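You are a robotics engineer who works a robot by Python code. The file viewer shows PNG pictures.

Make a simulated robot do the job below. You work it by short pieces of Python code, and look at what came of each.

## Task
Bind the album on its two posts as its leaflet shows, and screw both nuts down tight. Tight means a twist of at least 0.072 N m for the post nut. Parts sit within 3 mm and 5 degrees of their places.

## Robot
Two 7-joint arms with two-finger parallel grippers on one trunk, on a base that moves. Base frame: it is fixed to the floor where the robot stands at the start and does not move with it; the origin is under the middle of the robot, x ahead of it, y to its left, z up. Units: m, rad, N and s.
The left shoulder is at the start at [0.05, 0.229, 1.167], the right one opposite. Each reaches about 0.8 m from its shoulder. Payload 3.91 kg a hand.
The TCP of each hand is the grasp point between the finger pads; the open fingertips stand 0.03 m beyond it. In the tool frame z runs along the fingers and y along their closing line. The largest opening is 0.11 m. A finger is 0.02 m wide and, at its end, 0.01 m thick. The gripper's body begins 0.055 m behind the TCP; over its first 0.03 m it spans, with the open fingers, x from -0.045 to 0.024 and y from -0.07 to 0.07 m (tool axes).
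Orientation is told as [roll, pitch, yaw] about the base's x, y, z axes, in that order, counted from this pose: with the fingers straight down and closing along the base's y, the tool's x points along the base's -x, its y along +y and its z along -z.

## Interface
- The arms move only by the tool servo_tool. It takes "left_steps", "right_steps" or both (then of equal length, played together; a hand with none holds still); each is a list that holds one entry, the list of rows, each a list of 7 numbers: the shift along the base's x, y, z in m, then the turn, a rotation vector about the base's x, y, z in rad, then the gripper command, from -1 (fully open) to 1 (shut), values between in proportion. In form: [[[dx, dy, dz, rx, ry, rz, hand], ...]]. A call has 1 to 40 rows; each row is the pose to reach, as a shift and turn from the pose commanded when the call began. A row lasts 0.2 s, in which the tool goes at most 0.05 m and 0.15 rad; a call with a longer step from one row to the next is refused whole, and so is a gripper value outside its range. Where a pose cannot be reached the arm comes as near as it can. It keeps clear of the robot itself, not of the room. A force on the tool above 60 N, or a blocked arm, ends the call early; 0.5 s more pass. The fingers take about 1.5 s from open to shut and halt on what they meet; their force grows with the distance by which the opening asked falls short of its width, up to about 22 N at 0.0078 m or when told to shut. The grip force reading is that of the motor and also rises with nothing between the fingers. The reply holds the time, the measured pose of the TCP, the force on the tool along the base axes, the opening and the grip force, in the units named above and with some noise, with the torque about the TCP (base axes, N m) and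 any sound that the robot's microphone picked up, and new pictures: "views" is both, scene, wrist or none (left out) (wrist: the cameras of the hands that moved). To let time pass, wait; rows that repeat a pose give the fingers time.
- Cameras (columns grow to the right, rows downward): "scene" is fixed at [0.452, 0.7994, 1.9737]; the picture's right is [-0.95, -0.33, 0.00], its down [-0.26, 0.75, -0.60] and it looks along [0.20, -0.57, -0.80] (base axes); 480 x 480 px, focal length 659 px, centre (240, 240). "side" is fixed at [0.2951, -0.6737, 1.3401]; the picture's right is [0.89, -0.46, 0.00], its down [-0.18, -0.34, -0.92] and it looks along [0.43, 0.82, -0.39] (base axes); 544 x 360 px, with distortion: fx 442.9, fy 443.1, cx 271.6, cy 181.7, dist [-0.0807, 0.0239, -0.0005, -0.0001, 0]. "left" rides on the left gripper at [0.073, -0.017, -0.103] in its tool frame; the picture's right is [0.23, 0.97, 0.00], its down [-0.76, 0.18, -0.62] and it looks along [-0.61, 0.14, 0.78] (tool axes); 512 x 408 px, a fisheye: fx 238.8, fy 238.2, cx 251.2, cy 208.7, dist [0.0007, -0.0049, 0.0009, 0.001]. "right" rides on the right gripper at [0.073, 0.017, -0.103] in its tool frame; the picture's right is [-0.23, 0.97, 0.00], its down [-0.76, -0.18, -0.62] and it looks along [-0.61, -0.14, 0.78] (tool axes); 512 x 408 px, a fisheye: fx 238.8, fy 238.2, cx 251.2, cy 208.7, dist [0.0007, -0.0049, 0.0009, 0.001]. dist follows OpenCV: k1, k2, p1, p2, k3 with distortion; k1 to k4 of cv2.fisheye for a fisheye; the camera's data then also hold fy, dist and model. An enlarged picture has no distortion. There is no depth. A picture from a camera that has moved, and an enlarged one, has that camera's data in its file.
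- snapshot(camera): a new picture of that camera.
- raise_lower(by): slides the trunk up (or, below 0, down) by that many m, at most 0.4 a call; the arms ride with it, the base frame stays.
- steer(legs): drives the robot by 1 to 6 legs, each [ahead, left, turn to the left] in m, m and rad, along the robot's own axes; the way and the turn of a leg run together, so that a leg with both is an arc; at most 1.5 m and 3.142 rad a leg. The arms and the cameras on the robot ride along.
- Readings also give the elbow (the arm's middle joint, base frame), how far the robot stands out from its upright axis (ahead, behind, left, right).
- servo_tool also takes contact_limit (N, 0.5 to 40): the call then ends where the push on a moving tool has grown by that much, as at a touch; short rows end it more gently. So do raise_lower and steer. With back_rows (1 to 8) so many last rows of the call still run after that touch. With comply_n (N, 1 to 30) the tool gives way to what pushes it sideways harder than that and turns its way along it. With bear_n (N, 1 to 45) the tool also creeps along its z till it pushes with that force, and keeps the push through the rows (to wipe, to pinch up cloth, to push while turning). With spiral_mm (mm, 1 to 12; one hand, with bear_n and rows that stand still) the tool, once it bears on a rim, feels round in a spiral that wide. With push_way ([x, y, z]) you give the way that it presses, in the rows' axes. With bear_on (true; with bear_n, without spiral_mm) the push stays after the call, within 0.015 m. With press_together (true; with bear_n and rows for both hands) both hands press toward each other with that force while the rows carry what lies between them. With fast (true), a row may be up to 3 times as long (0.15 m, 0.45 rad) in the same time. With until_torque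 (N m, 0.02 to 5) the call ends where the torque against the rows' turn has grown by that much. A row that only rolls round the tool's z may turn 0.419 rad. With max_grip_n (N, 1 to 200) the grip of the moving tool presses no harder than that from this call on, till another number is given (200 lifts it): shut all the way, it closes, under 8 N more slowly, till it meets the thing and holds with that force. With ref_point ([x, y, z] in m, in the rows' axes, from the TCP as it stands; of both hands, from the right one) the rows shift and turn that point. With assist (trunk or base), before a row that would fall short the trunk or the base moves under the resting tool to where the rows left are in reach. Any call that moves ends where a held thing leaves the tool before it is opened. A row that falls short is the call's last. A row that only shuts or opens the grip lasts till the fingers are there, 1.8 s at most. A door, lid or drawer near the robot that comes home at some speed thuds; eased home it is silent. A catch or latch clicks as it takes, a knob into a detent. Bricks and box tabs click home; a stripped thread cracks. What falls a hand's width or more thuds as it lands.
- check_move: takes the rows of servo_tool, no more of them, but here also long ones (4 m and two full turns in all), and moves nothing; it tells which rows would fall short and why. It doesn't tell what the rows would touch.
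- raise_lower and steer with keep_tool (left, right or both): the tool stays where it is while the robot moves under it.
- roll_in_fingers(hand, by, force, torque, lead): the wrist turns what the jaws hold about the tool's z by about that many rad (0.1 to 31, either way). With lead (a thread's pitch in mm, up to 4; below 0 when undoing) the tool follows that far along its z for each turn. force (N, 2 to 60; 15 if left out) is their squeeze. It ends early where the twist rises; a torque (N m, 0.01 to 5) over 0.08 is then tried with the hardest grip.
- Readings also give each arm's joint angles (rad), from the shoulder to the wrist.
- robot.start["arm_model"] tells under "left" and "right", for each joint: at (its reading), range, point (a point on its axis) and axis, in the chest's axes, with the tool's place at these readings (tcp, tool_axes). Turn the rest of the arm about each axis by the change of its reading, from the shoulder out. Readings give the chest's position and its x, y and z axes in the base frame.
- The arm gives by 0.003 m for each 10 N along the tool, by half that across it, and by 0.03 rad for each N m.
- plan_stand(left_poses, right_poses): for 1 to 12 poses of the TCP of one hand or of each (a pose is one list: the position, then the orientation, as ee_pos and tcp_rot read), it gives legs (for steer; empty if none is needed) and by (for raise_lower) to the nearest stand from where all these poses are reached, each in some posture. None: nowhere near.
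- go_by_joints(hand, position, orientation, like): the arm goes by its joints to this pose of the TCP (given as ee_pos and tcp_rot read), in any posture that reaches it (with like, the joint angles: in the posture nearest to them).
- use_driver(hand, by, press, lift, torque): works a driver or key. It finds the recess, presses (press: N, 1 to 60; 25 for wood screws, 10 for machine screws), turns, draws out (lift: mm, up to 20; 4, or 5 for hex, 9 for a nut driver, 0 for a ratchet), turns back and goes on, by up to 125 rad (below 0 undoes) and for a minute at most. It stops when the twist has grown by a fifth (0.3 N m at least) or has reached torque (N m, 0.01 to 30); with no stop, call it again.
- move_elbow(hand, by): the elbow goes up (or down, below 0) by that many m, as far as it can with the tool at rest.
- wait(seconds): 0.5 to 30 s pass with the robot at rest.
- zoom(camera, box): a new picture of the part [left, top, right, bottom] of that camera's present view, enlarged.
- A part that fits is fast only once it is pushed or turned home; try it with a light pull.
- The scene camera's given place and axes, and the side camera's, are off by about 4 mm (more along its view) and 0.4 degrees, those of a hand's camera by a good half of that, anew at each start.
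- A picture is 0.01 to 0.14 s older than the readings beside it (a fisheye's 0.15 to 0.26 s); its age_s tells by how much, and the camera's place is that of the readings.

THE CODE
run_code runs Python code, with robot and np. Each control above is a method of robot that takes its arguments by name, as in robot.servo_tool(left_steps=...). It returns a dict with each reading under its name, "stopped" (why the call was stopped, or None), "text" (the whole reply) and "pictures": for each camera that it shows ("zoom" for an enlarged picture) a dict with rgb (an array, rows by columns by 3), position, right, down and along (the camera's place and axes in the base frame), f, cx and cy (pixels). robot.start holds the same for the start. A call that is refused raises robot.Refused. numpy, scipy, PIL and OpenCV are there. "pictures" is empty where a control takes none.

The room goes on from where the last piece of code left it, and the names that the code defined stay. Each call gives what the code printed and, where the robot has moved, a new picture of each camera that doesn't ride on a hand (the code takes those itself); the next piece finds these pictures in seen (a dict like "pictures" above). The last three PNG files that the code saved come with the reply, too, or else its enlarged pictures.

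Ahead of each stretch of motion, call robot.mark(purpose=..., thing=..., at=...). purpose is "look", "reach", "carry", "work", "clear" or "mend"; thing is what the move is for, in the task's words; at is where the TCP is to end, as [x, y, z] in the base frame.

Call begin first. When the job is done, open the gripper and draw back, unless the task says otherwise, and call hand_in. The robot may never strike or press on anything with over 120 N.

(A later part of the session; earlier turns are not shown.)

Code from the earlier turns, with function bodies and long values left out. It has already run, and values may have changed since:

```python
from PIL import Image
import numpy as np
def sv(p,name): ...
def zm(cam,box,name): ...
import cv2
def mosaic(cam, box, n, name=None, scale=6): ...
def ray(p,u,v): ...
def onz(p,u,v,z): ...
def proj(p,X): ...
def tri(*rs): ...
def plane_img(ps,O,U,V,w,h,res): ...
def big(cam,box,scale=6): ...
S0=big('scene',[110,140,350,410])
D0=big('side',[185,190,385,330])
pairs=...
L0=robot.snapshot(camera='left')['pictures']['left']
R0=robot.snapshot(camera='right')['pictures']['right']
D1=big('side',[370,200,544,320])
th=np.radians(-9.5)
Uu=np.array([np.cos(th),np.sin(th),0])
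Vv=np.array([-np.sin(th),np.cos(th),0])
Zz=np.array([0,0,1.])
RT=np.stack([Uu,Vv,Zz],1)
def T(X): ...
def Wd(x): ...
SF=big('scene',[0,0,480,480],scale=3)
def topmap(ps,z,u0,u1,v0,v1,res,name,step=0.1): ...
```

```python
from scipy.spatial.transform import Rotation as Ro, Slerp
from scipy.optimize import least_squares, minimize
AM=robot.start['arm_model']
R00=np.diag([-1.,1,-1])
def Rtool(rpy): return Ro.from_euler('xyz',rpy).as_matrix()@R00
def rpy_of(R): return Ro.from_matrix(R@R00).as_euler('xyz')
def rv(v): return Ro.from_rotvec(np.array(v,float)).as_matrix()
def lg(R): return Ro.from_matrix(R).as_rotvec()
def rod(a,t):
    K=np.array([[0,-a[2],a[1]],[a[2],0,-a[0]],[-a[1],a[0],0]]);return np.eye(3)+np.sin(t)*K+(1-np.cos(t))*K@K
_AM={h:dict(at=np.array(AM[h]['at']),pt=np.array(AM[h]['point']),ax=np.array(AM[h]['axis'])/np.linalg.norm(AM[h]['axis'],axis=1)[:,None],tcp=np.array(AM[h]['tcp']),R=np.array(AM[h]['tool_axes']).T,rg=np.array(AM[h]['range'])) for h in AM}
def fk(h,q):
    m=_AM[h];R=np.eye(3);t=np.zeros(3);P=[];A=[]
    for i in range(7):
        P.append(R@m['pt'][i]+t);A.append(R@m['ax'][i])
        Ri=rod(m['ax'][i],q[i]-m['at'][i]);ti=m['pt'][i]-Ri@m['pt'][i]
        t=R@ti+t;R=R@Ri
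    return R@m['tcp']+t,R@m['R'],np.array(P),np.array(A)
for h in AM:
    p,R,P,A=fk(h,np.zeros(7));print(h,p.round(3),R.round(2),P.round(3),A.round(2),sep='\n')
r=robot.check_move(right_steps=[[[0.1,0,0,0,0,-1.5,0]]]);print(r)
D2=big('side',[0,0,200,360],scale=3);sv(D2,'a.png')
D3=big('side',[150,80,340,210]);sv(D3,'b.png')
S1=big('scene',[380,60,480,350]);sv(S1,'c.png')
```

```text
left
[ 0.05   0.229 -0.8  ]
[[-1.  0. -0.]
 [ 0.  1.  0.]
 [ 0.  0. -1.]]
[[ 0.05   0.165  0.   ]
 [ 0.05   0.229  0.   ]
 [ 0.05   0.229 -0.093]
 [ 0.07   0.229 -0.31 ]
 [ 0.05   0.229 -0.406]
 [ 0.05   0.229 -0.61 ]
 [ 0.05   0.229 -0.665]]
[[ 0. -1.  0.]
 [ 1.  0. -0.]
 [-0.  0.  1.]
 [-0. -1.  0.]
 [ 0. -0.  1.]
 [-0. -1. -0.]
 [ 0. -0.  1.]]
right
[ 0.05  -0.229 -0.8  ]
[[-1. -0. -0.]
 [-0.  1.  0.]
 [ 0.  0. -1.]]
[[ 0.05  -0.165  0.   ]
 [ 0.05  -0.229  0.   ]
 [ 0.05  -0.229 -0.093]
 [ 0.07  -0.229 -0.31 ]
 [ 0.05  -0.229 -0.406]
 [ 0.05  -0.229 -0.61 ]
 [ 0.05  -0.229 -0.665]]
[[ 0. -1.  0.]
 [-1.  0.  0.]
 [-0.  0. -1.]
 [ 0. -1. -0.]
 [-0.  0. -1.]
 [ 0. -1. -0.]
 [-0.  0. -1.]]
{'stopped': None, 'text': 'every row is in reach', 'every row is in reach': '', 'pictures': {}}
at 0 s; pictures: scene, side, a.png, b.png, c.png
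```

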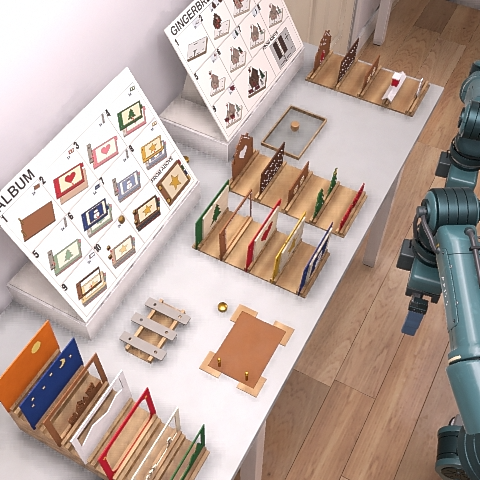

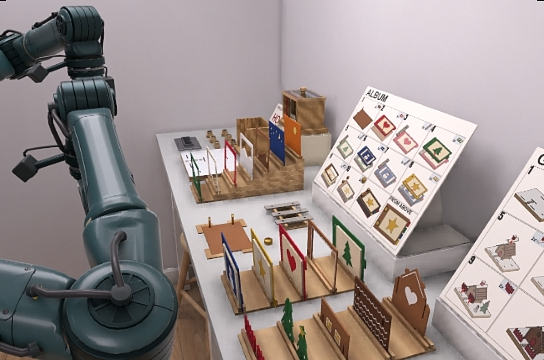

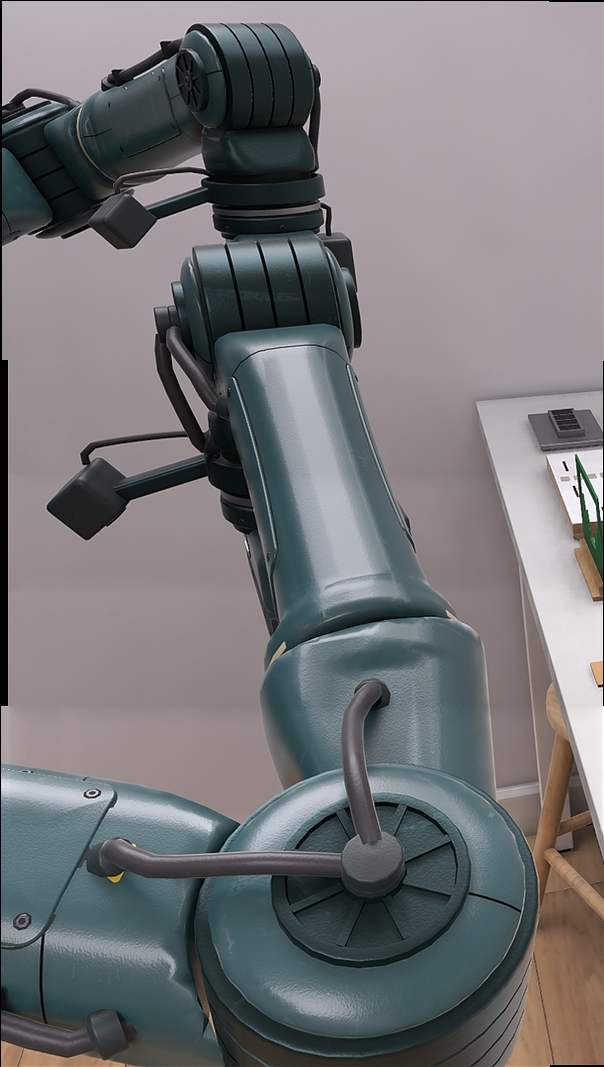

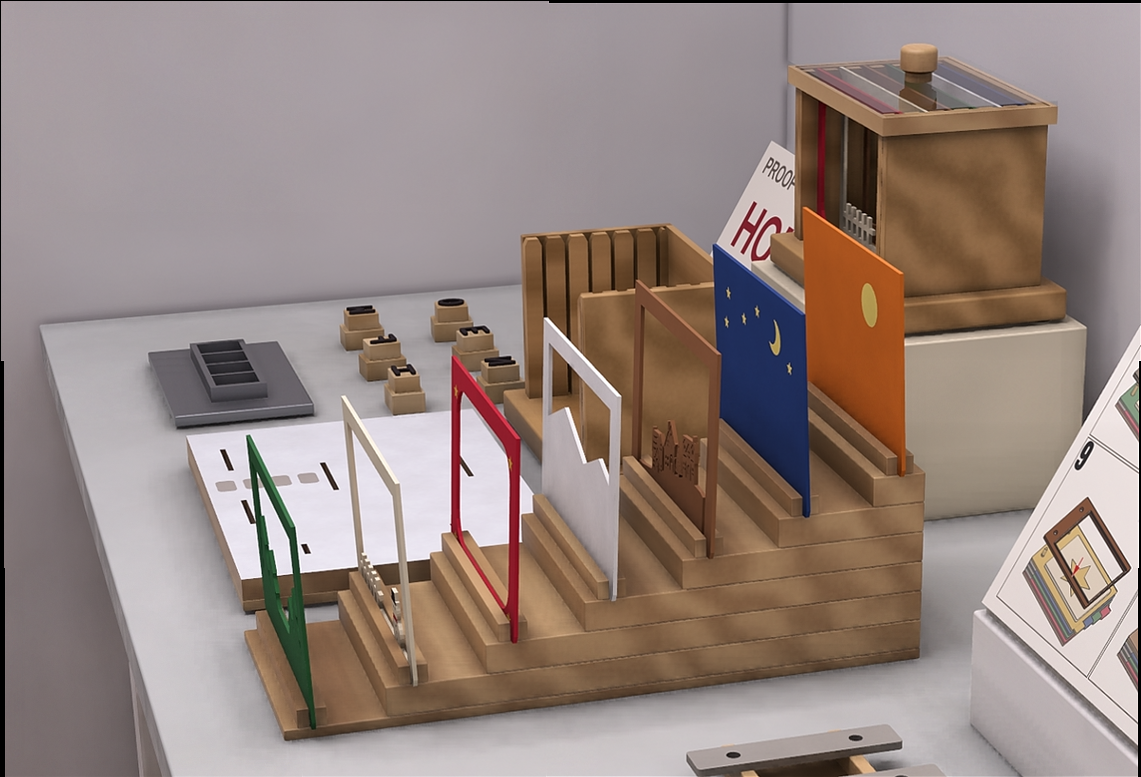

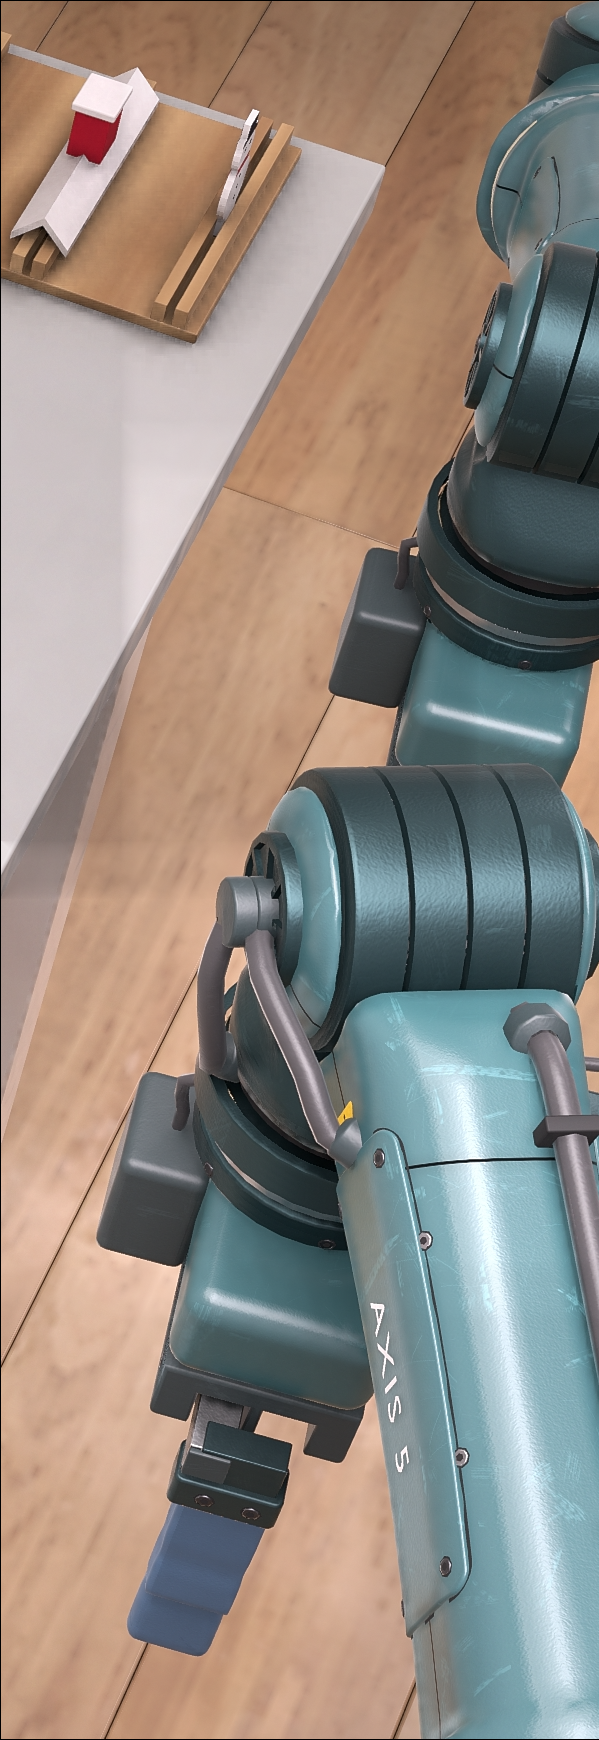

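```python
for k,(s,d) in {'nb_green':((611,1274),(293,530)),'nb_cream':((533,1222),(398,486)),'nb_red':((443,1162),(517,440)),'nb_white':((363,1111),(618,397)),'nb_brown':((287,1060),(718,356)),'nb_blue':((220,1013),(803,314)),'nb_or':((145,962),(901,273))}.items():
    X,e=tri(ray(SF,*s),ray(D3,*d));print(k,T(X).round(3),round(e[0],4))
for k,(s,d) in {'gable':((741,400),(274,400)),'plinthG':((683,428),(397,568)),'plinthA':((597,545),(152,340)),'plinthAfoot':((601,598),(137,485))}.items():
    X,e=tri(ray(SF,*s),ray(D1,*d));print(k,T(X).round(3),round(e[0],4))
def ik(h,p,R,q0,it=60,pull=0.15):
    q=np.array(q0,float);rg=_AM[h]['rg'];mid=rg.mean(1);half=(rg[:,1]-rg[:,0])/2
    for i in range(it):
        pp,RR,P,A=fk(h,q)
        e=np.r_[p-pp,0.3*lg(R@RR.T)]
        J=np.vstack([np.cross(A,pp-P).T,0.3*A.T])
        Ji=J.T@np.linalg.inv(J@J.T+1e-4*np.eye(6))
        g=-((q-mid)/half)**5*pull
        dq=Ji@e+(np.eye(7)-Ji@J)@g
        dq*=min(1,0.3/max(1e-9,np.abs(dq).max()))
        q=np.clip(q+dq,rg[:,0],rg[:,1])
    pp,RR,P,A=fk(h,q)
    return q,np.linalg.norm(np.r_[p-pp,0.3*lg(R@RR.T)]),P
def axes(x,z):
    x=np.array(x,float);z=np.array(z,float);z/=np.linalg.norm(z);x=x-z*(x@z);x/=np.linalg.norm(x)
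    return np.stack([x,np.cross(z,x),z],1)
RV=axes([0,1,0],[0,0,-1])   # table frame: tool x to +v
def follow(h,chest,q,poses,n=8,verbose=True):
    p0,R0_,_,_=fk(h,q);p0=p0+chest
    for name,p,R in poses:
        worst=0;mm=9
        for s in np.linspace(0,1,n+1)[1:]:
            q,e,P=ik(h,p0+(p-p0)*s-chest,rv(lg(R@R0_.T)*s)@R0_,q,it=12)
            worst=max(worst,e);mm=min(mm,np.minimum(q-_AM[h]['rg'][:,0],_AM[h]['rg'][:,1]-q).min())
        p0,R0_=p,R
        if verbose: print('  ',h,name,q.round(2),'err %.4f'%worst,'marg %.2f'%mm,'elbow',(P[3]+chest).round(2),'wrist',(P[5]+chest).round(2))
    return q
chest=np.array([0.25,0.19,1.167])
A_=np.array
for yaw,tilt,C in [(-90,45,[0.66,0.19,1.0]),(-60,35,[0.66,0.17,1.0]),(-45,30,[0.66,0.17,1.0])]:
    G=rv([0,0,np.radians(yaw)])@rv([0,np.radians(tilt),0]);C=A_(C)
    print(yaw,tilt)
    pR=C+G@A_([0,-0.03,0.062]);RR=G@RV
    RL=G@axes([0,1,0],[1,0,0]);pL=C+G@A_([-0.025,0.005,0])
    follow('right',chest,_AM['right']['at'],[('pre',A_([0.675,0.06,0.96]),RV),('pick',A_([0.675,0.06,0.915]),RV),('ho',pR,RR),('green',A_([0.798,0.06,0.915]),RV),('ho',pR,RR),('blue',A_([0.551,0.06,0.915]),RV)])
    follow('left',chest,_AM['left']['at'],[('pre',pL-RL[:,2]*0.05,RL),('ho',pL,RL),('place',A_([0.593,0.318,0.83]),RV),('sp',A_([0.777,0.41,0.84]),RV),('ho',pL,RL)])
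```

```text
nb_green [0.565 0.524 0.906] 0.0024
nb_cream [0.615 0.524 0.922] 0.0024
nb_red [0.672 0.523 0.939] 0.0029
nb_white [0.723 0.524 0.955] 0.0034
nb_brown [0.772 0.524 0.97 ] 0.0033
nb_blue [0.815 0.524 0.987] 0.0033
nb_or [0.864 0.524 1.003] 0.0029
gable [ 0.822 -0.107  0.926] 0.0002
plinthG [ 0.875 -0.114  0.862] 0.0042
plinthA [0.875 0.022 0.859] 0.002
plinthAfoot [0.876 0.021 0.798] 0.0013
-90 45
   right pre [ 1.68  0.66 -1.76  1.9  -1.53  1.43 -0.34] err 0.0001 marg 0.30 elbow [ 0.56 -0.21  1.19] wrist [0.68 0.06 1.15]
   right pick [ 1.55  0.65 -1.74  1.88 -1.64  1.4  -0.34] err 0.0000 marg 0.58 elbow [ 0.56 -0.21  1.16] wrist [0.68 0.06 1.1 ]
   right ho [ 1.46  0.87 -1.4   2.12 -1.3   0.94  1.16] err 0.0000 marg 0.40 elbow [ 0.51 -0.26  1.15] wrist [0.63 0.01 1.18]
   right green [ 1.53  0.43 -1.71  1.29 -1.56  1.41 -0.71] err 0.0000 marg 0.53 elbow [ 0.59 -0.15  1.15] wrist [0.8  0.06 1.1 ]
   right ho [ 1.48  0.87 -1.43  2.12 -1.29  0.93  1.15] err 0.0000 marg 0.40 elbow [ 0.51 -0.26  1.15] wrist [0.63 0.01 1.18]
   right blue [ 1.51  0.76 -1.75  2.33 -1.76  1.44  0.02] err 0.0000 marg 0.18 elbow [ 0.54 -0.24  1.15] wrist [0.55 0.06 1.1 ]
   left pre [ 2.34  0.57 -2.48  1.96  2.86 -0.55  3.  ] err 0.1533 marg 0.00 elbow [0.5  0.58 1.34] wrist [0.67 0.38 1.19]
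   left ho [ 2.22  0.47 -2.44  1.94  2.86 -0.42  3.  ] err 0.1558 marg 0.00 elbow [0.53 0.55 1.33] wrist [0.67 0.34 1.15]
   left place [ 0.16  0.22 -0.46  2.37  2.86  2.01  2.23] err 0.5183 marg 0.00 elbow [0.37 0.48 0.87] wrist [0.54 0.34 1.07]
   left sp [ 0.74 -0.4   0.57  1.38  2.44  1.84  1.14] err 0.0394 marg 0.00 elbow [0.51 0.31 0.96] wrist [0.78 0.42 1.03]
   left ho [ 0.77 -0.4   0.32  2.18  2.86  2.01 -0.06] err 0.3827 marg 0.00 elbow [0.51 0.3  0.97] wrist [0.61 0.44 1.22]
-60 35
   right pre [ 1.68  0.66 -1.76  1.9  -1.53  1.43 -0.34] err 0.0001 marg 0.30 elbow [ 0.56 -0.21  1.19] wrist [0.68 0.06 1.15]
   right pick [ 1.55  0.65 -1.74  1.88 -1.64  1.4  -0.34] err 0.0000 marg 0.58 elbow [ 0.56 -0.21  1.16] wrist [0.68 0.06 1.1 ]
   right ho [ 1.63  0.71 -1.53  1.79 -0.98  1.32  0.51] err 0.0000 marg 0.58 elbow [ 0.55 -0.22  1.18] wrist [0.71 0.03 1.21]
   right green [ 1.55  0.43 -1.74  1.29 -1.54  1.4  -0.71] err 0.0000 marg 0.54 elbow [ 0.59 -0.15  1.16] wrist [0.8  0.06 1.1 ]
   right ho [ 1.64  0.71 -1.54  1.79 -0.97  1.32  0.51] err 0.0000 marg 0.53 elbow [ 0.55 -0.23  1.19] wrist [0.71 0.03 1.21]
   right blue [ 1.54  0.75 -1.79  2.33 -1.75  1.42  0.03] err 0.0000 marg 0.18 elbow [ 0.54 -0.24  1.15] wrist [0.55 0.06 1.1 ]
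   left pre [ 1.52  0.93 -1.58  2.38  0.99 -0.71 -0.92] err 0.0001 marg 0.02 elbow [0.5  0.66 1.16] wrist [0.56 0.36 1.15]
   left ho [ 1.19  0.76 -1.33  2.27  0.89 -0.85 -1.02] err 0.0000 marg 0.14 elbow [0.52 0.62 1.08] wrist [0.58 0.32 1.12]
   left place [ 1.12  0.72 -1.59  2.08  1.12 -1.47 -0.18] err 0.0000 marg 0.20 elbow [0.52 0.61 1.06] wrist [0.59 0.32 1.02]
   left sp [ 1.26  0.66 -1.51  1.38  1.35 -1.39 -0.84] err 0.0000 marg 0.50 elbow [0.55 0.59 1.09] wrist [0.78 0.41 1.03]
   left ho [ 1.15  0.75 -1.29  2.27  0.9  -0.88 -1.05] err 0.0000 marg 0.25 elbow [0.52 0.62 1.07] wrist [0.58 0.32 1.12]
-45 30
   right pre [ 1.68  0.66 -1.76  1.9  -1.53  1.43 -0.34] err 0.0001 marg 0.30 elbow [ 0.56 -0.21  1.19] wrist [0.68 0.06 1.15]
   right pick [ 1.55  0.65 -1.74  1.88 -1.64  1.4  -0.34] err 0.0000 marg 0.58 elbow [ 0.56 -0.21  1.16] wrist [0.68 0.06 1.1 ]
   right ho [ 1.72  0.59 -1.61  1.66 -0.94  1.46  0.26] err 0.0000 marg 0.54 elbow [ 0.57 -0.19  1.21] wrist [0.73 0.06 1.22]
   right green [ 1.55  0.43 -1.74  1.29 -1.54  1.39 -0.71] err 0.0000 marg 0.51 elbow [ 0.59 -0.15  1.16] wrist [0.8  0.06 1.1 ]
   right ho [ 1.73  0.59 -1.62  1.66 -0.93  1.45  0.26] err 0.0000 marg 0.50 elbow [ 0.57 -0.19  1.21] wrist [0.73 0.06 1.22]
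   right blue [ 1.55  0.75 -1.8   2.33 -1.75  1.41  0.03] err 0.0000 marg 0.18 elbow [ 0.54 -0.24  1.16] wrist [0.55 0.06 1.1 ]
   left pre [ 1.55  0.83 -1.72  2.51  0.44 -0.98 -0.28] err 0.0306 marg 0.00 elbow [0.52 0.63 1.16] wrist [0.51 0.34 1.13]
   left ho [ 1.15  0.7  -1.41  2.38  0.43 -1.05 -0.56] err 0.0014 marg 0.00 elbow [0.53 0.6  1.07] wrist [0.53 0.31 1.11]
   left place [ 1.13  0.72 -1.6   2.08  1.12 -1.46 -0.18] err 0.0000 marg 0.13 elbow [0.52 0.61 1.06] wrist [0.59 0.32 1.02]
   left sp [ 1.26  0.66 -1.51  1.38  1.35 -1.39 -0.84] err 0.0000 marg 0.50 elbow [0.55 0.59 1.09] wrist [0.78 0.41 1.03]
   left ho [ 1.1   0.69 -1.36  2.38  0.44 -1.07 -0.6 ] err 0.0000 marg 0.14 elbow [0.53 0.6  1.06] wrist [0.53 0.31 1.11]
at 0 s; pictures: none, as the robot has not moved
```

```python
ST={}
def upd(r,show=True):
    ST.update({k:v for k,v in r.items() if k not in('pictures','text')})
    if show: print(r['text'])
    return r
upd(robot.start,False)
d=Wd([0.25,0.19,0]);leg=rv([0,0,-th/2])@d/np.sinc(th/2/np.pi)
robot.mark(purpose='reach',thing='album pages in their rack',at=(d+RT@A_(ST['right_ee_pos'])).tolist())
r=upd(robot.steer(legs=[[float(leg[0]),float(leg[1]),float(th)]]))
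ss=[robot.snapshot(camera='left') for i in range(8)]
print(ss[0]['text'])
print(np.array([s['pictures']['left']['position'] for s in ss]),np.array([s['pictures']['left']['along'] for s in ss]))
L1=ss[-1]['pictures']['left'];R1=robot.snapshot(camera='right')['pictures']['right']
Image.fromarray(np.hstack([L1['rgb'],R1['rgb']])).save('a.png')
```

```text
time: 2.2
left_ee_pos: [0.6721, 0.2697, 1.1167]
left_tcp_rot: [-0.001, 0.0, -0.166]
left_ft_force: [-0.4, -0.2, 0.3]
left_wrist_torque: [-0.02, 0.0, 0.01]
left_grip_width: 0.1101
left_grip_force: 0.1
left_joint angles: [1.876, 0.885, -1.447, 2.047, 1.915, -1.796, 1.215]
left_elbow: [0.5985, 0.5524, 1.2342]
right_ee_pos: [0.594, -0.0066, 1.0335]
right_tcp_rot: [0.001, -0.001, -0.166]
right_ft_force: [0.6, 0.0, 0.4]
right_wrist_torque: [0.02, -0.01, -0.03]
right_grip_width: 0.11
right_grip_force: 0.0
right_joint angles: [1.279, 0.518, -1.063, 2.159, -1.59, 2.007, -1.573]
right_elbow: [0.532, -0.2725, 1.0961]
trunk travel left (down, up): [-0.387, 0.116]
robot x, y, heading: [0.2728, 0.1409, -0.168]
stands out: [0.415, 0.295, 0.517, 0.436]
chest position: [0.2738, 0.1439, 1.1674]
chest axes: [[0.9861, -0.1664, 0.0004], [0.1664, 0.9861, 0.0004], [-0.0005, -0.0003, 1.0]]
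taken
[[0.5977 0.2643 1.2188]
 [0.5977 0.2643 1.2188]
 [0.5977 0.2643 1.2188]
 [0.5977 0.2643 1.2188]
 [0.5977 0.2643 1.2188]
 [0.5977 0.2643 1.2188]
 [0.5977 0.2643 1.2188]
 [0.5977 0.2643 1.2188]] [[ 0.6215  0.0395 -0.7824]
 [ 0.6215  0.0395 -0.7824]
 [ 0.6215  0.0395 -0.7824]
 [ 0.6215  0.0395 -0.7824]
 [ 0.6215  0.0395 -0.7824]
 [ 0.6215  0.0395 -0.7824]
 [ 0.6215  0.0395 -0.7824]
 [ 0.6215  0.0395 -0.7824]]
at 2 s; pictures: scene, side, a.png
```

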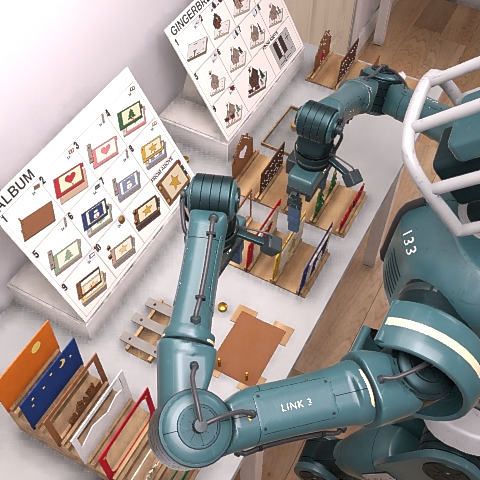

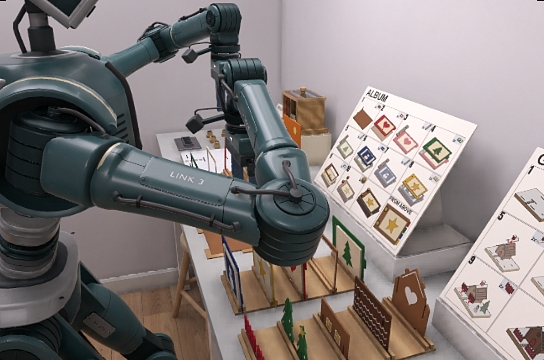

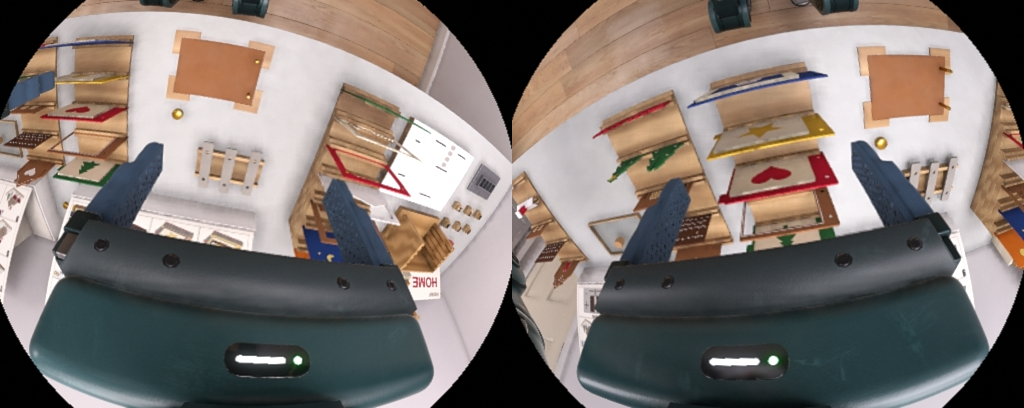

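```python
z1=zm('left',[160,20,288,122],'a.png');print({k:v for k,v in z1.items() if k!='rgb'},z1['rgb'].shape)
z2=zm('left',[180,130,265,198],'b.png');print({k:v for k,v in z2.items() if k!='rgb'},z2['rgb'].shape)
z3=zm('right',[200,120,340,232],'c.png');print({k:v for k,v in z3.items() if k!='rgb'})
print({k:v for k,v in L1.items() if k!='rgb'})
```

```text
{'position': array([0.5977, 0.2643, 1.2188]), 'right': array([-0.0618,  0.998 ,  0.0012]), 'down': array([0.7809, 0.0477, 0.6228]), 'along': array([ 0.6215,  0.0395, -0.7824]), 'f': 705.3, 'cx': 371.0, 'cy': 775.7, 'age_s': 0.173} (512, 512, 3)
{'position': array([0.5977, 0.2643, 1.2188]), 'right': array([-0.0618,  0.998 ,  0.0012]), 'down': array([0.7809, 0.0477, 0.6228]), 'along': array([ 0.6215,  0.0395, -0.7824]), 'f': 1348.6, 'cx': 430.7, 'cy': 524.8, 'age_s': 0.173} (512, 512, 3)
{'position': array([0.5255, 0.0216, 1.1364]), 'right': array([0.3853, 0.9228, 0.0013]), 'down': array([ 0.7218, -0.3022,  0.6225]), 'along': array([ 0.5748, -0.2389, -0.7826]), 'f': 801.3, 'cx': 183.1, 'cy': 379.5, 'age_s': 0.183}
{'position': array([0.5977, 0.2643, 1.2188]), 'right': array([-0.0618,  0.998 ,  0.0012]), 'down': array([0.7809, 0.0477, 0.6228]), 'along': array([ 0.6215,  0.0395, -0.7824]), 'f': 238.8, 'cx': 251.2, 'cy': 208.7, 'fy': 238.2, 'dist': array([ 0.0007, -0.0049,  0.0009,  0.001 ]), 'model': 'fisheye', 'age_s': 0.173}
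at 2 s; pictures: a.png, b.png, c.png
```

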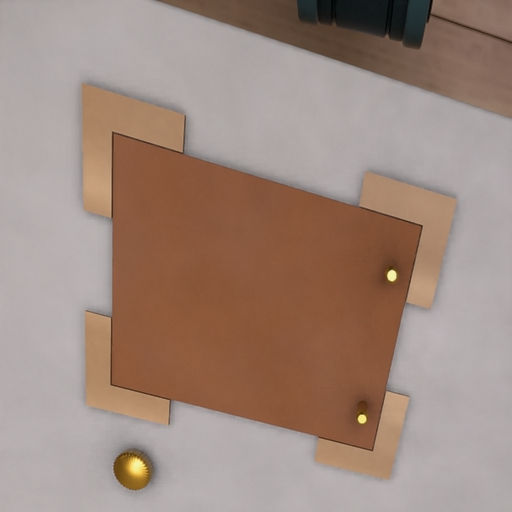

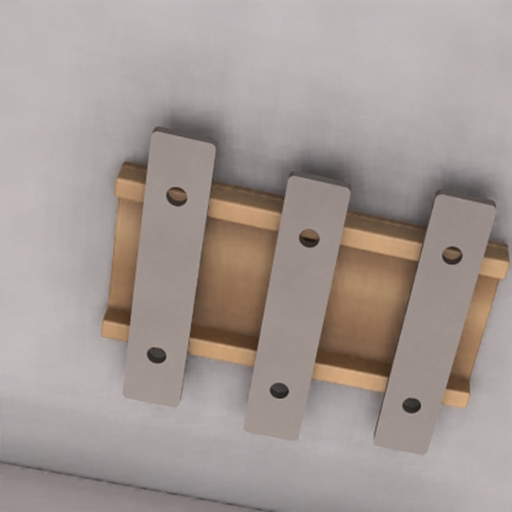

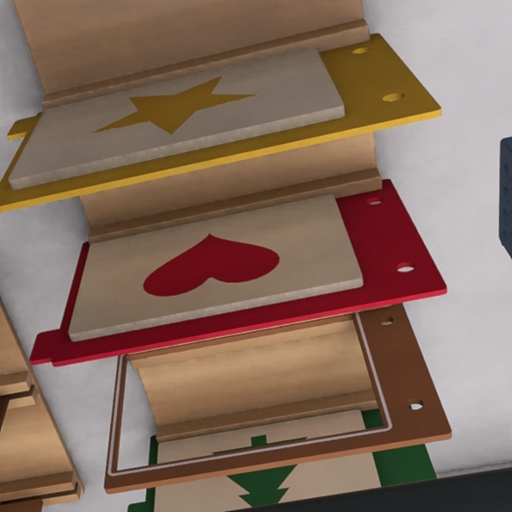

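```python
z4=zm('right',[340,35,450,130],'a.png')
z5=zm('right',[380,145,460,215],'b.png')
z6=zm('left',[30,50,140,190],'c.png')
```

```text
at 2 s; pictures: a.png, b.png, c.png
```

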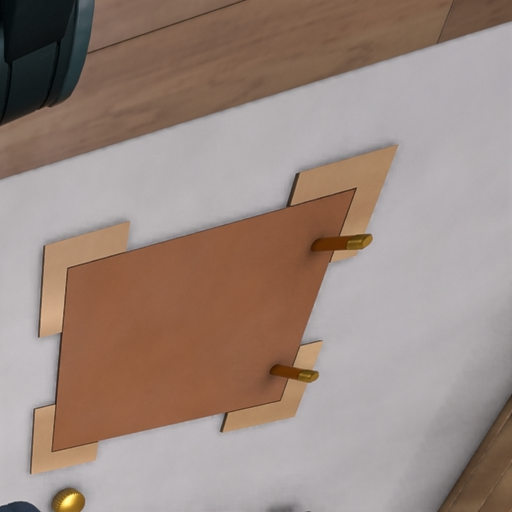

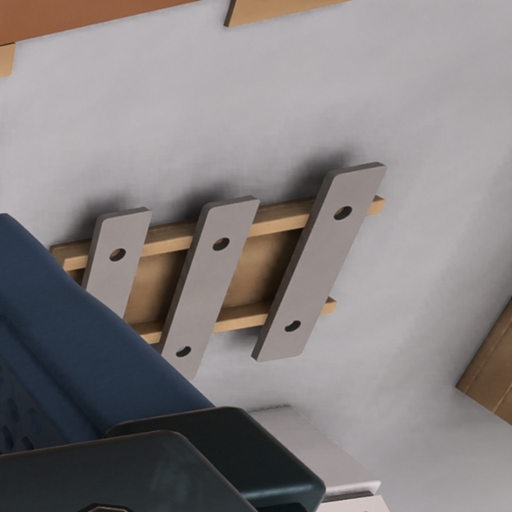

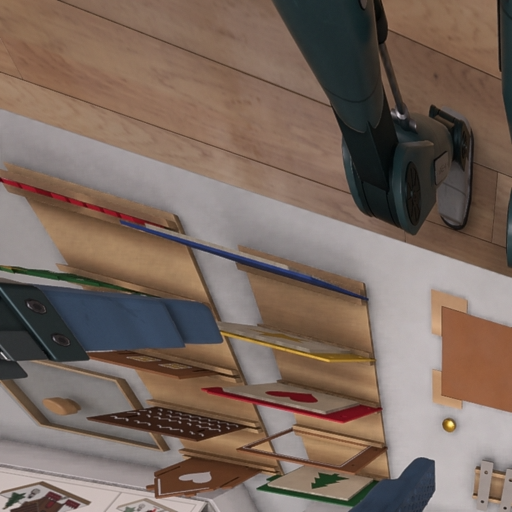

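```python
OBS=[]  # (cam,pic,name,u,v,sig)
def strip(p): return {k:v for k,v in p.items() if k!='rgb'}
def add(cam,p,sig=1.0,**pts):
    for k,(u,v) in pts.items(): OBS.append((cam,strip(p),k,u,v,sig))
for k,(s,d) in pairs.items():
    if k in('red_t','nut1'): continue
    sg=1.0 if k[:2] in('po','ba','sp') else 2.0
    add('scene',S0,sg,**{k:s});add('side',D0,sg,**{k:d})
add('scene',S0,base_c3=(794,1026))
add('left',z1,base_c1=(422.5,226),base_c2=(373,450),base_c3=(111.5,385),base_c4=(113,132.5),postA_top=(392,275.5),postB_top=(362,419),jig1=(457,198),jig2=(390,479),jig4=(83,83))
add('left',z2,sp1a=(177,196.5),sp1b=(157,355),sp2a=(309.5,238),sp2b=(279.5,391),sp3a=(452,255.5),sp3b=(411.5,405.5))
add('right',z4,base_c1=(356,188.5),base_c2=(281,401),base_c3=(52.5,451),base_c4=(67.5,268),postA_top=(366.5,240),postB_top=(314.5,376.5),jig1=(398,144.5),jig4=(45,245))
add('right',z5,sp1a=(118,255),sp2a=(221,244.5),sp2b=(184,351.5),sp3a=(343.5,213),sp3b=(293,326))
add('right',z3,2.0,red_h=(445,292),yel_h=(440,112),cover_h=(451,435),cover_t=(106,490))
add('left',z6,2.0,blue_t=(121,224),green_t=(258,488),cover_t=(239,451))
CAMS=['scene','side','left','right'];CAL={c:np.zeros(6) for c in CAMS};LM={}
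def cor(cam,p,c=None):
    c=CAL[cam] if c is None else c
    M=np.stack([p['right'],p['down'],p['along']],1);u_,s_,v_=np.linalg.svd(M);M=u_@v_
    q=dict(p);q['position']=A_(p['position'])+M@c[:3];M=M@rv(c[3:]);q['right'],q['down'],q['along']=M.T
    return q
def ba(show=True):
    names=sorted({o[2] for o in OBS if sum(1 for x in OBS if x[2]==o[2])>1})
    obs=[o for o in OBS if o[2] in names]
    X0=[tri(*[ray(cor(o[0],o[1]),o[3],o[4]) for o in obs if o[2]==n])[0] for n in names]
    views=sorted({(o[0],)+tuple(o[1]['position']) for o in obs if o[0] in('left','right')})
    ci=A_([CAMS.index(o[0]) for o in obs]);li=A_([names.index(o[2]) for o in obs])
    vi=A_([views.index((o[0],)+tuple(o[1]['position'])) if o[0] in('left','right') else len(views) for o in obs])
    Ms=[]
    for o in obs:
        u_,s_,v_=np.linalg.svd(np.stack([o[1]['right'],o[1]['down'],o[1]['along']],1));Ms.append(u_@v_)
    Ms=A_(Ms);Ps=A_([o[1]['position'] for o in obs]);F=A_([o[1]['f'] for o in obs]);UV=A_([[o[3]-o[1]['cx'],o[4]-o[1]['cy']] for o in obs]);SG=A_([o[5] for o in obs])
    pri=A_([[.004,.004,.006,.007,.007,.007]]*2+[[.002,.002,.003,.004,.004,.004]]*2)
    nv=len(views)
    def f(x):
        C=x[:24].reshape(4,6);Vw=np.vstack([x[24:24+6*nv].reshape(nv,6),np.zeros(6)]);X=x[24+6*nv:].reshape(-1,3)
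        c=C[ci]+Vw[vi]
        Y=np.einsum('nji,nj->ni',Ms,X[li]-Ps)-c[:,:3]
        Y=Ro.from_rotvec(-c[:,3:]).apply(Y)
        return np.r_[((Y[:,:2]/Y[:,2:]*F[:,None]-UV)/SG[:,None]).ravel(),(C/pri).ravel(),(Vw[:nv]/A_([.0002]*3+[.0007]*3)).ravel()]
    s=least_squares(f,np.r_[np.concatenate([CAL[c] for c in CAMS]),np.zeros(6*nv),np.ravel(X0)],x_scale=0.001,loss='soft_l1',f_scale=2)
    sd=np.sqrt(np.diag(np.linalg.inv(s.jac.T@s.jac)))
    for i,c in enumerate(CAMS):
        CAL[c]=s.x[6*i:6*i+6]
        if show: print(c,(CAL[c]*1000).round(1),(sd[6*i:6*i+6]*1000).round(1))
    for i,n in enumerate(names):
        j=24+6*nv+3*i;LM[n]=T(s.x[j:j+3])
        if show: print(n,LM[n].round(4),(sd[j:j+3]*1000).round(1))
    res=s.fun[:2*len(obs)].reshape(-1,2);print('rms',np.sqrt((res**2).mean()),[(o[0],o[2],e.round(1)) for o,e in zip(obs,res) if np.abs(e).max()>2.5])
np.set_printoptions(suppress=True,linewidth=150)
ba()
```

```text
scene [-0.2  0.3  3.4 -0.   0.8  0.5] [3.1 3.3 4.7 2.7 2.6 2.5]
side [ 0.  -0.1 -1.7  6.3  1.6 -0.9] [2.6 2.8 3.9 2.7 2.4 3. ]
left [ 1.2 -0.2 -0.9 -0.4  0.6 -0.9] [1.7 1.5 2.  3.  2.9 2.6]
right [-0.6  0.6  1.   1.2 -1.4  0. ] [1.6 1.5 2.  3.  2.8 2.5]
base_c1 [0.5437 0.3847 0.8073] [2.  1.9 2.8]
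base_c2 [0.6431 0.3847 0.8073] [2.1 1.9 2.8]
base_c3 [0.6427 0.2455 0.8073] [2.  1.8 2.9]
base_c4 [0.5433 0.2456 0.8065] [1.9 1.7 2.7]
blue_h [0.5516 0.1598 0.9081] [1.8 1.8 2.4]
blue_t [0.5514 0.0214 0.9065] [1.8 1.9 2.4]
cover_h [0.7417 0.1596 0.9077] [2.1 1.8 2.5]
cover_t [0.7412 0.0222 0.9078] [2.1 2.  2.4]
green_h [0.7978 0.1589 0.9078] [2.3 1.9 2.5]
green_t [0.7975 0.0222 0.9079] [2.3 2.1 2.5]
jig1 [0.5308 0.3974 0.8071] [2.  1.9 2.8]
jig2 [0.6557 0.3975 0.8065] [2.2 1.9 3. ]
jig4 [0.5304 0.233  0.8059] [1.9 1.7 2.8]
postA_top [0.5635 0.3746 0.836 ] [1.9 1.8 2.7]
postB_top [0.6232 0.3745 0.8363] [2.  1.8 2.7]
rack1 [0.5434 0.1552 0.8088] [1.9 1.9 2.8]
rack2 [0.5434 0.0263 0.8074] [2.  2.  2.8]
red_h [0.6751 0.1593 0.9082] [2.  1.7 2.4]
sp1a [0.7422 0.3246 0.8222] [2.3 1.8 2.8]
sp1b [0.8018 0.3245 0.8223] [2.4 1.8 2.8]
sp2a [0.7469 0.3677 0.8221] [2.3 1.8 2.8]
sp2b [0.8064 0.3676 0.8226] [2.5 1.9 2.9]
sp3a [0.7424 0.414  0.8225] [2.3 1.9 2.8]
sp3b [0.8021 0.4138 0.8225] [2.5 1.9 2.9]
yel_h [0.6133 0.1604 0.9074] [1.9 1.7 2.4]
yel_t [0.613  0.0223 0.9071] [1.9 2.  2.4]
rms 0.2834335663427189 []
at 2 s; pictures: none, as the robot has not moved
```

```python
from scipy.spatial import cKDTree
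def meas(h): return T(ST[h+'_ee_pos']),RT.T@Rtool(ST[h+'_tcp_rot'])
def gv(w): return float(np.clip(1-2*w/0.11,-1,1))
CMD={h:list(meas(h))+[0.11] for h in('left','right')}
def traj(h,wps,smooth=0.5,delay=0.0,start=None):
    # wps: (p,R,width,speed) in table frame; None keeps the last
    p,R,w=start or CMD[h];dt=0.02;P=[p];Q=[R];G=[w]
    for i in range(int(delay/dt)): P.append(p);Q.append(R);G.append(w)
    for (p1,R1_,w1,sp) in wps:
        p1=p if p1 is None else A_(p1,float);R1_=R if R1_ is None else R1_;w1=w if w1 is None else w1
        a=lg(R1_@R.T);t=max(np.linalg.norm(p1-p)/sp,np.linalg.norm(a)/0.68,abs(w1-w)/0.07,dt)
        n=int(np.ceil(t/dt))
        for s in np.arange(1,n+1)/n: P.append(p+(p1-p)*s);Q.append(rv(a*s)@R);G.append(w+(w1-w)*s)
        p,R,w=p1,R1_,w1
    X=np.c_[A_(P),A_([lg(q@Q[0].T) for q in Q]),G];k=max(1,int(smooth/dt))
    X=np.vstack([np.repeat(X[:1],k-1,0),X,np.repeat(X[-1:],k-1,0)])
    X=np.stack([np.convolve(X[:,i],np.ones(k)/k,'valid') for i in range(7)],1)
    n=max(1,int(np.ceil((len(X)-1)*dt/0.2-1e-6)));ts=np.arange(1,n+1)/n*(len(X)-1)
    X=np.stack([np.interp(ts,np.arange(len(X)),X[:,i]) for i in range(7)],1)
    return [(x[:3],rv(x[3:6])@Q[0],x[6]) for x in X]
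def pad(tr):
    n=max(len(t) for t in tr.values());return {h:t+[t[-1]]*(n-len(t)) for h,t in tr.items()}
def rows(tr):
    return {h+'_steps':[[[float(x) for x in np.r_[Wd(p-CMD[h][0]),Wd(lg(R@CMD[h][1].T)),gv(w)]] for p,R,w in t]] for h,t in pad(tr).items()}
def brief(hs):
    for h in hs:
        p,R=meas(h);print(' ',h,'t',ST['time'],'p',p.round(4),'dp',((p-CMD[h][0])*1000).round(1),'dr',lg(R@CMD[h][1].T).round(3),'F',T(ST[h+'_ft_force']).round(1),'M',T(ST[h+'_wrist_torque']).round(2),'w',ST[h+'_grip_width'],ST[h+'_grip_force'])
def go(tr,**kw):
    r=robot.servo_tool(**rows(tr),**kw);upd(r,False)
    for h,t in tr.items():
        CMD[h]=list(t[-1]) if not r['stopped'] else list(meas(h))+[t[-1][2]]
    extra=[l for l in r['text'].split('\n') if not l.startswith(('left_','right_','time','trunk','robot x','stands','chest'))]
    if r['stopped'] or extra: print('STOP',r['stopped'],extra)
    brief(tr);return r
def boxpts(x0,x1,y0,y1,z0,z1,s=0.006):
    g=[np.linspace(a,b,max(2,int(np.ceil(abs(b-a)/s))+1)) for a,b in((x0,x1),(y0,y1),(z0,z1))]
    X=np.stack(np.meshgrid(*g,indexing='ij'),-1);m=np.ones(X.shape[:3],bool);m[1:-1,1:-1,1:-1]=False
    return X[m]
_body={h:np.vstack([boxpts(-.045,.024,-.07,.07,-.085,-.055),boxpts(-.05,.04,-.06,.06,-.135,-.085),boxpts(.06,.11,sy-.022,sy+.022,-.142,-.088),boxpts(-.048,.048,-.048,.048,-.235,-.135)]) for h,sy in(('left',-.02),('right',.02))}
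def handpts(h,p,R,w,fingers=True):
    X=[_body[h]]
    if fingers:
        for s in(1,-1): X+=[boxpts(-.01,.01,s*w/2,s*(w/2+.011),0,.03,.004),boxpts(-.014,.014,s*w/2,s*(w/2+.017),-.055,0,.004)]
    return np.vstack(X)@R.T+p
PAGEU={'blue':0.5515,'yellow':0.6132,'red':0.6751,'cover':0.7415,'green':0.7977}
inrack=set(PAGEU)
def env(skip=()):
    X=[boxpts(u-.005,u+.002,.012,.161,.805,.908) for k,u in PAGEU.items() if k in inrack and k not in skip]
    X+=[boxpts(u-.002,u+.002,.523,.66,.8,z+.005) for u,z in((.565,.906),(.615,.922),(.672,.939),(.723,.955),(.772,.97),(.815,.987),(.864,1.003))]
    X+=[boxpts(.54,.76,-.18,-.03,.8,.9,.01),boxpts(.818,.828,-.16,-.05,.8,.935)]
    for v0,v1 in((.021,.445),(-.54,-.114)):
        X.append(boxpts(.875,1.06,v0,v1,.8,.865,.008))
        Lf=boxpts(0,.003,v0,v1,0,.305,.008);X.append(Lf@rv([0,np.radians(30.5),0]).T+[.878,0,.866])
    return cKDTree(np.vstack(X))
def clearance(tr,held=None,skip=()):
    tr=pad(tr);E=env(skip);n=len(next(iter(tr.values())));out=[]
    for i in range(n):
        S={h:(tr[h][i] if h in tr else CMD[h]) for h in CMD};X={h:handpts(h,*S[h]) for h in CMD}
        if held: X[held[0]]=np.vstack([X[held[0]],held[1]@S[held[0]][1].T+S[held[0]][0]])
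        out.append([cKDTree(X['left']).query(X['right'],distance_upper_bound=0.099)[0].min(),E.query(X['left'],distance_upper_bound=0.099)[0].min(),E.query(X['right'],distance_upper_bound=0.099)[0].min()])
    out=np.minimum(A_(out),0.099)
    for k,o in zip(('hands','L-env','R-env'),out.T): print(' ',k,(o*1000).astype(int))
    print(' ',robot.check_move(**rows(tr))['text']);return out.min(0)
tr={'right':traj('right',[([0.6735,0.055,0.985],RV,0.034,0.2),([0.6735,0.055,0.955],RV,0.03,0.12)])}
c=clearance(tr)
if c.min()>0.012:
    robot.mark(purpose='reach',thing='red heart page',at=Wd([0.6735,0.055,0.91]).tolist())
    go(tr)
    R1=robot.snapshot(camera='right')['pictures']['right'];sv(R1,'a.png')
```

```text
hands [99 99 99 99 99 99 99 99 99 99 99 99 99 99 99 99]
  L-env [99 99 99 99 99 99 99 99 99 99 99 99 99 99 99 99]
  R-env [95 92 88 84 80 76 72 68 64 60 56 52 46 35 24 20]
  every row is in reach
STOP None ["right joints allow a turn about the tool's z of: [3.316, -2.618]"]
  right t 6.2 p [0.6744 0.0553 0.9541] dp [ 0.9  0.3 -0.9] dr [ 0.006  0.003 -0.002] F [-0.6  0.2 -0.1] M [-0.02  0.01 -0.04] w 0.0297 0.1
at 6 s; pictures: scene, side, a.png
```

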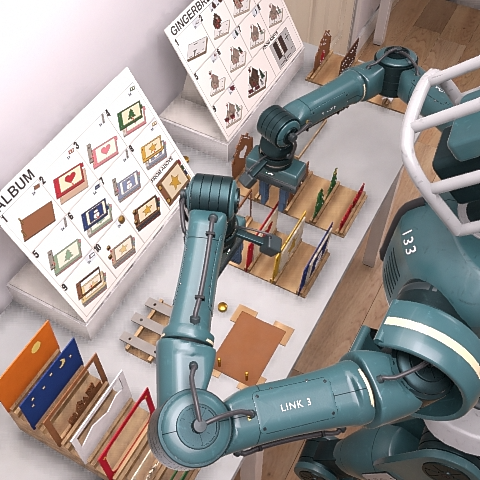

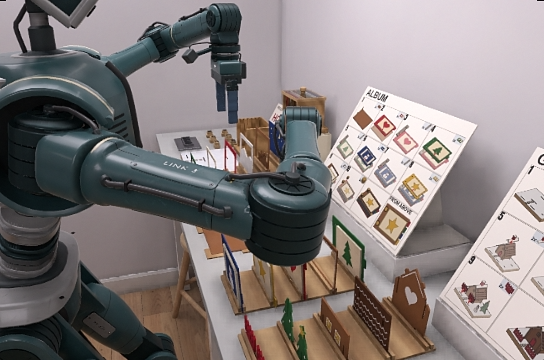

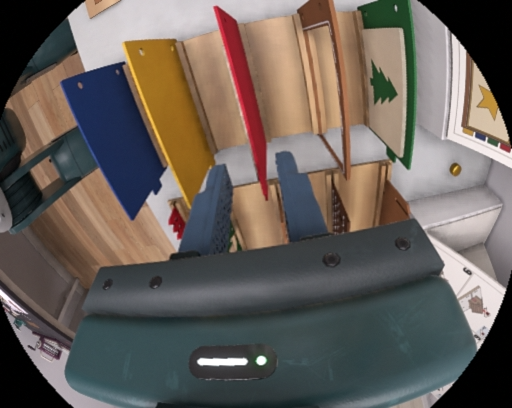

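```python
def rawpic(cam): return robot.snapshot(camera=cam)['pictures'][cam]
def tiles(cam,Xs,size=84,raw=None):
    raw=raw or rawpic(cam);H,W=raw['rgb'].shape[:2]
    q=proj(cor(cam,raw),Xs);ok=(q[:,0]>0)&(q[:,0]<W)&(q[:,1]>0)&(q[:,1]<H)
    q=q[ok];Xs=Xs[ok];ps=[];todo=np.ones(len(q),bool)
    while todo.any() and len(ps)<40:
        i=np.argmax(todo);near=todo&(np.abs(q-q[i]).max(1)<size*0.5);c=(q[near].min(0)+q[near].max(0))/2
        l=float(np.clip(c[0]-size/2,0,W-size));t=float(np.clip(c[1]-size/2,0,H-size))
        try: p=robot.zoom(camera=cam,box=[l,t,l+size,t+size])['pictures']['zoom']
        except robot.Refused as e: todo[near]=False;continue
        ps.append(p);h,w=p['rgb'].shape[:2];z=proj(cor(cam,p),Xs)
        todo&=~((z[:,0]>25)&(z[:,0]<w-25)&(z[:,1]>25)&(z[:,1]<h-25));todo[i]=False
    return ps
class View:
    # rectified picture of a plane; O centre, A to the picture's right, B down (table frame)
    def __init__(s,cam,O,w,h,res,A=(0,-1,0),B=(-1,0,0),size=84,ps=None):
        s.cam=cam;s.A=A_(A,float);s.B=A_(B,float);s.res=res;s.O=A_(O,float)-s.A*w/2-s.B*h/2
        g=A_([s.O+s.A*a+s.B*b for b in np.linspace(0,h,25) for a in np.linspace(0,w,25)])@RT.T
        s.ps=ps or tiles(cam,g,size)
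        s.im=plane_img([cor(cam,p) for p in s.ps],Wd(s.O+(s.A+s.B)*res/2),Wd(s.A),Wd(s.B),w+1e-9,h+1e-9,res)
    def pt(s,x,y): return s.O+(s.A*x+s.B*y)*s.res
    def px(s,X):
        o=T(cor(s.cam,s.ps[0])['position']);n=np.cross(s.A,s.B);d=A_(X)-o;Y=o+d*((s.O-o)@n)/(d@n)-s.O
        return A_([Y@s.A,Y@s.B])/s.res
    def ray(s,x,y):
        o=T(cor(s.cam,s.ps[0])['position']);d=s.pt(x,y)-o;return o,d/np.linalg.norm(d)
    def save(s,n,marks=()):
        im=s.im.copy()
        for X in marks:
            x,y=s.px(X);cv2.drawMarker(im,(int(x),int(y)),(0,255,255),cv2.MARKER_CROSS,9,1)
        Image.fromarray(im).save(n);return s
    def add(s,sig=1.5,cal=None,**pts):
        for k,(x,y) in pts.items():
            add(s.cam,s.ps[0],sig,**{k:proj(cor(s.cam,s.ps[0],cal),Wd(s.pt(x,y)))[0]})
v1=View('right',[0.675,0.09,0.907],0.19,0.29,0.0002,size=110).save('a.png',[LM[k] for k in LM if k[-2:] in('_h','_t')])
zn=zm('right',[415,130,495,210],'b.png')
```

```text
at 6 s; pictures: a.png, b.png
```

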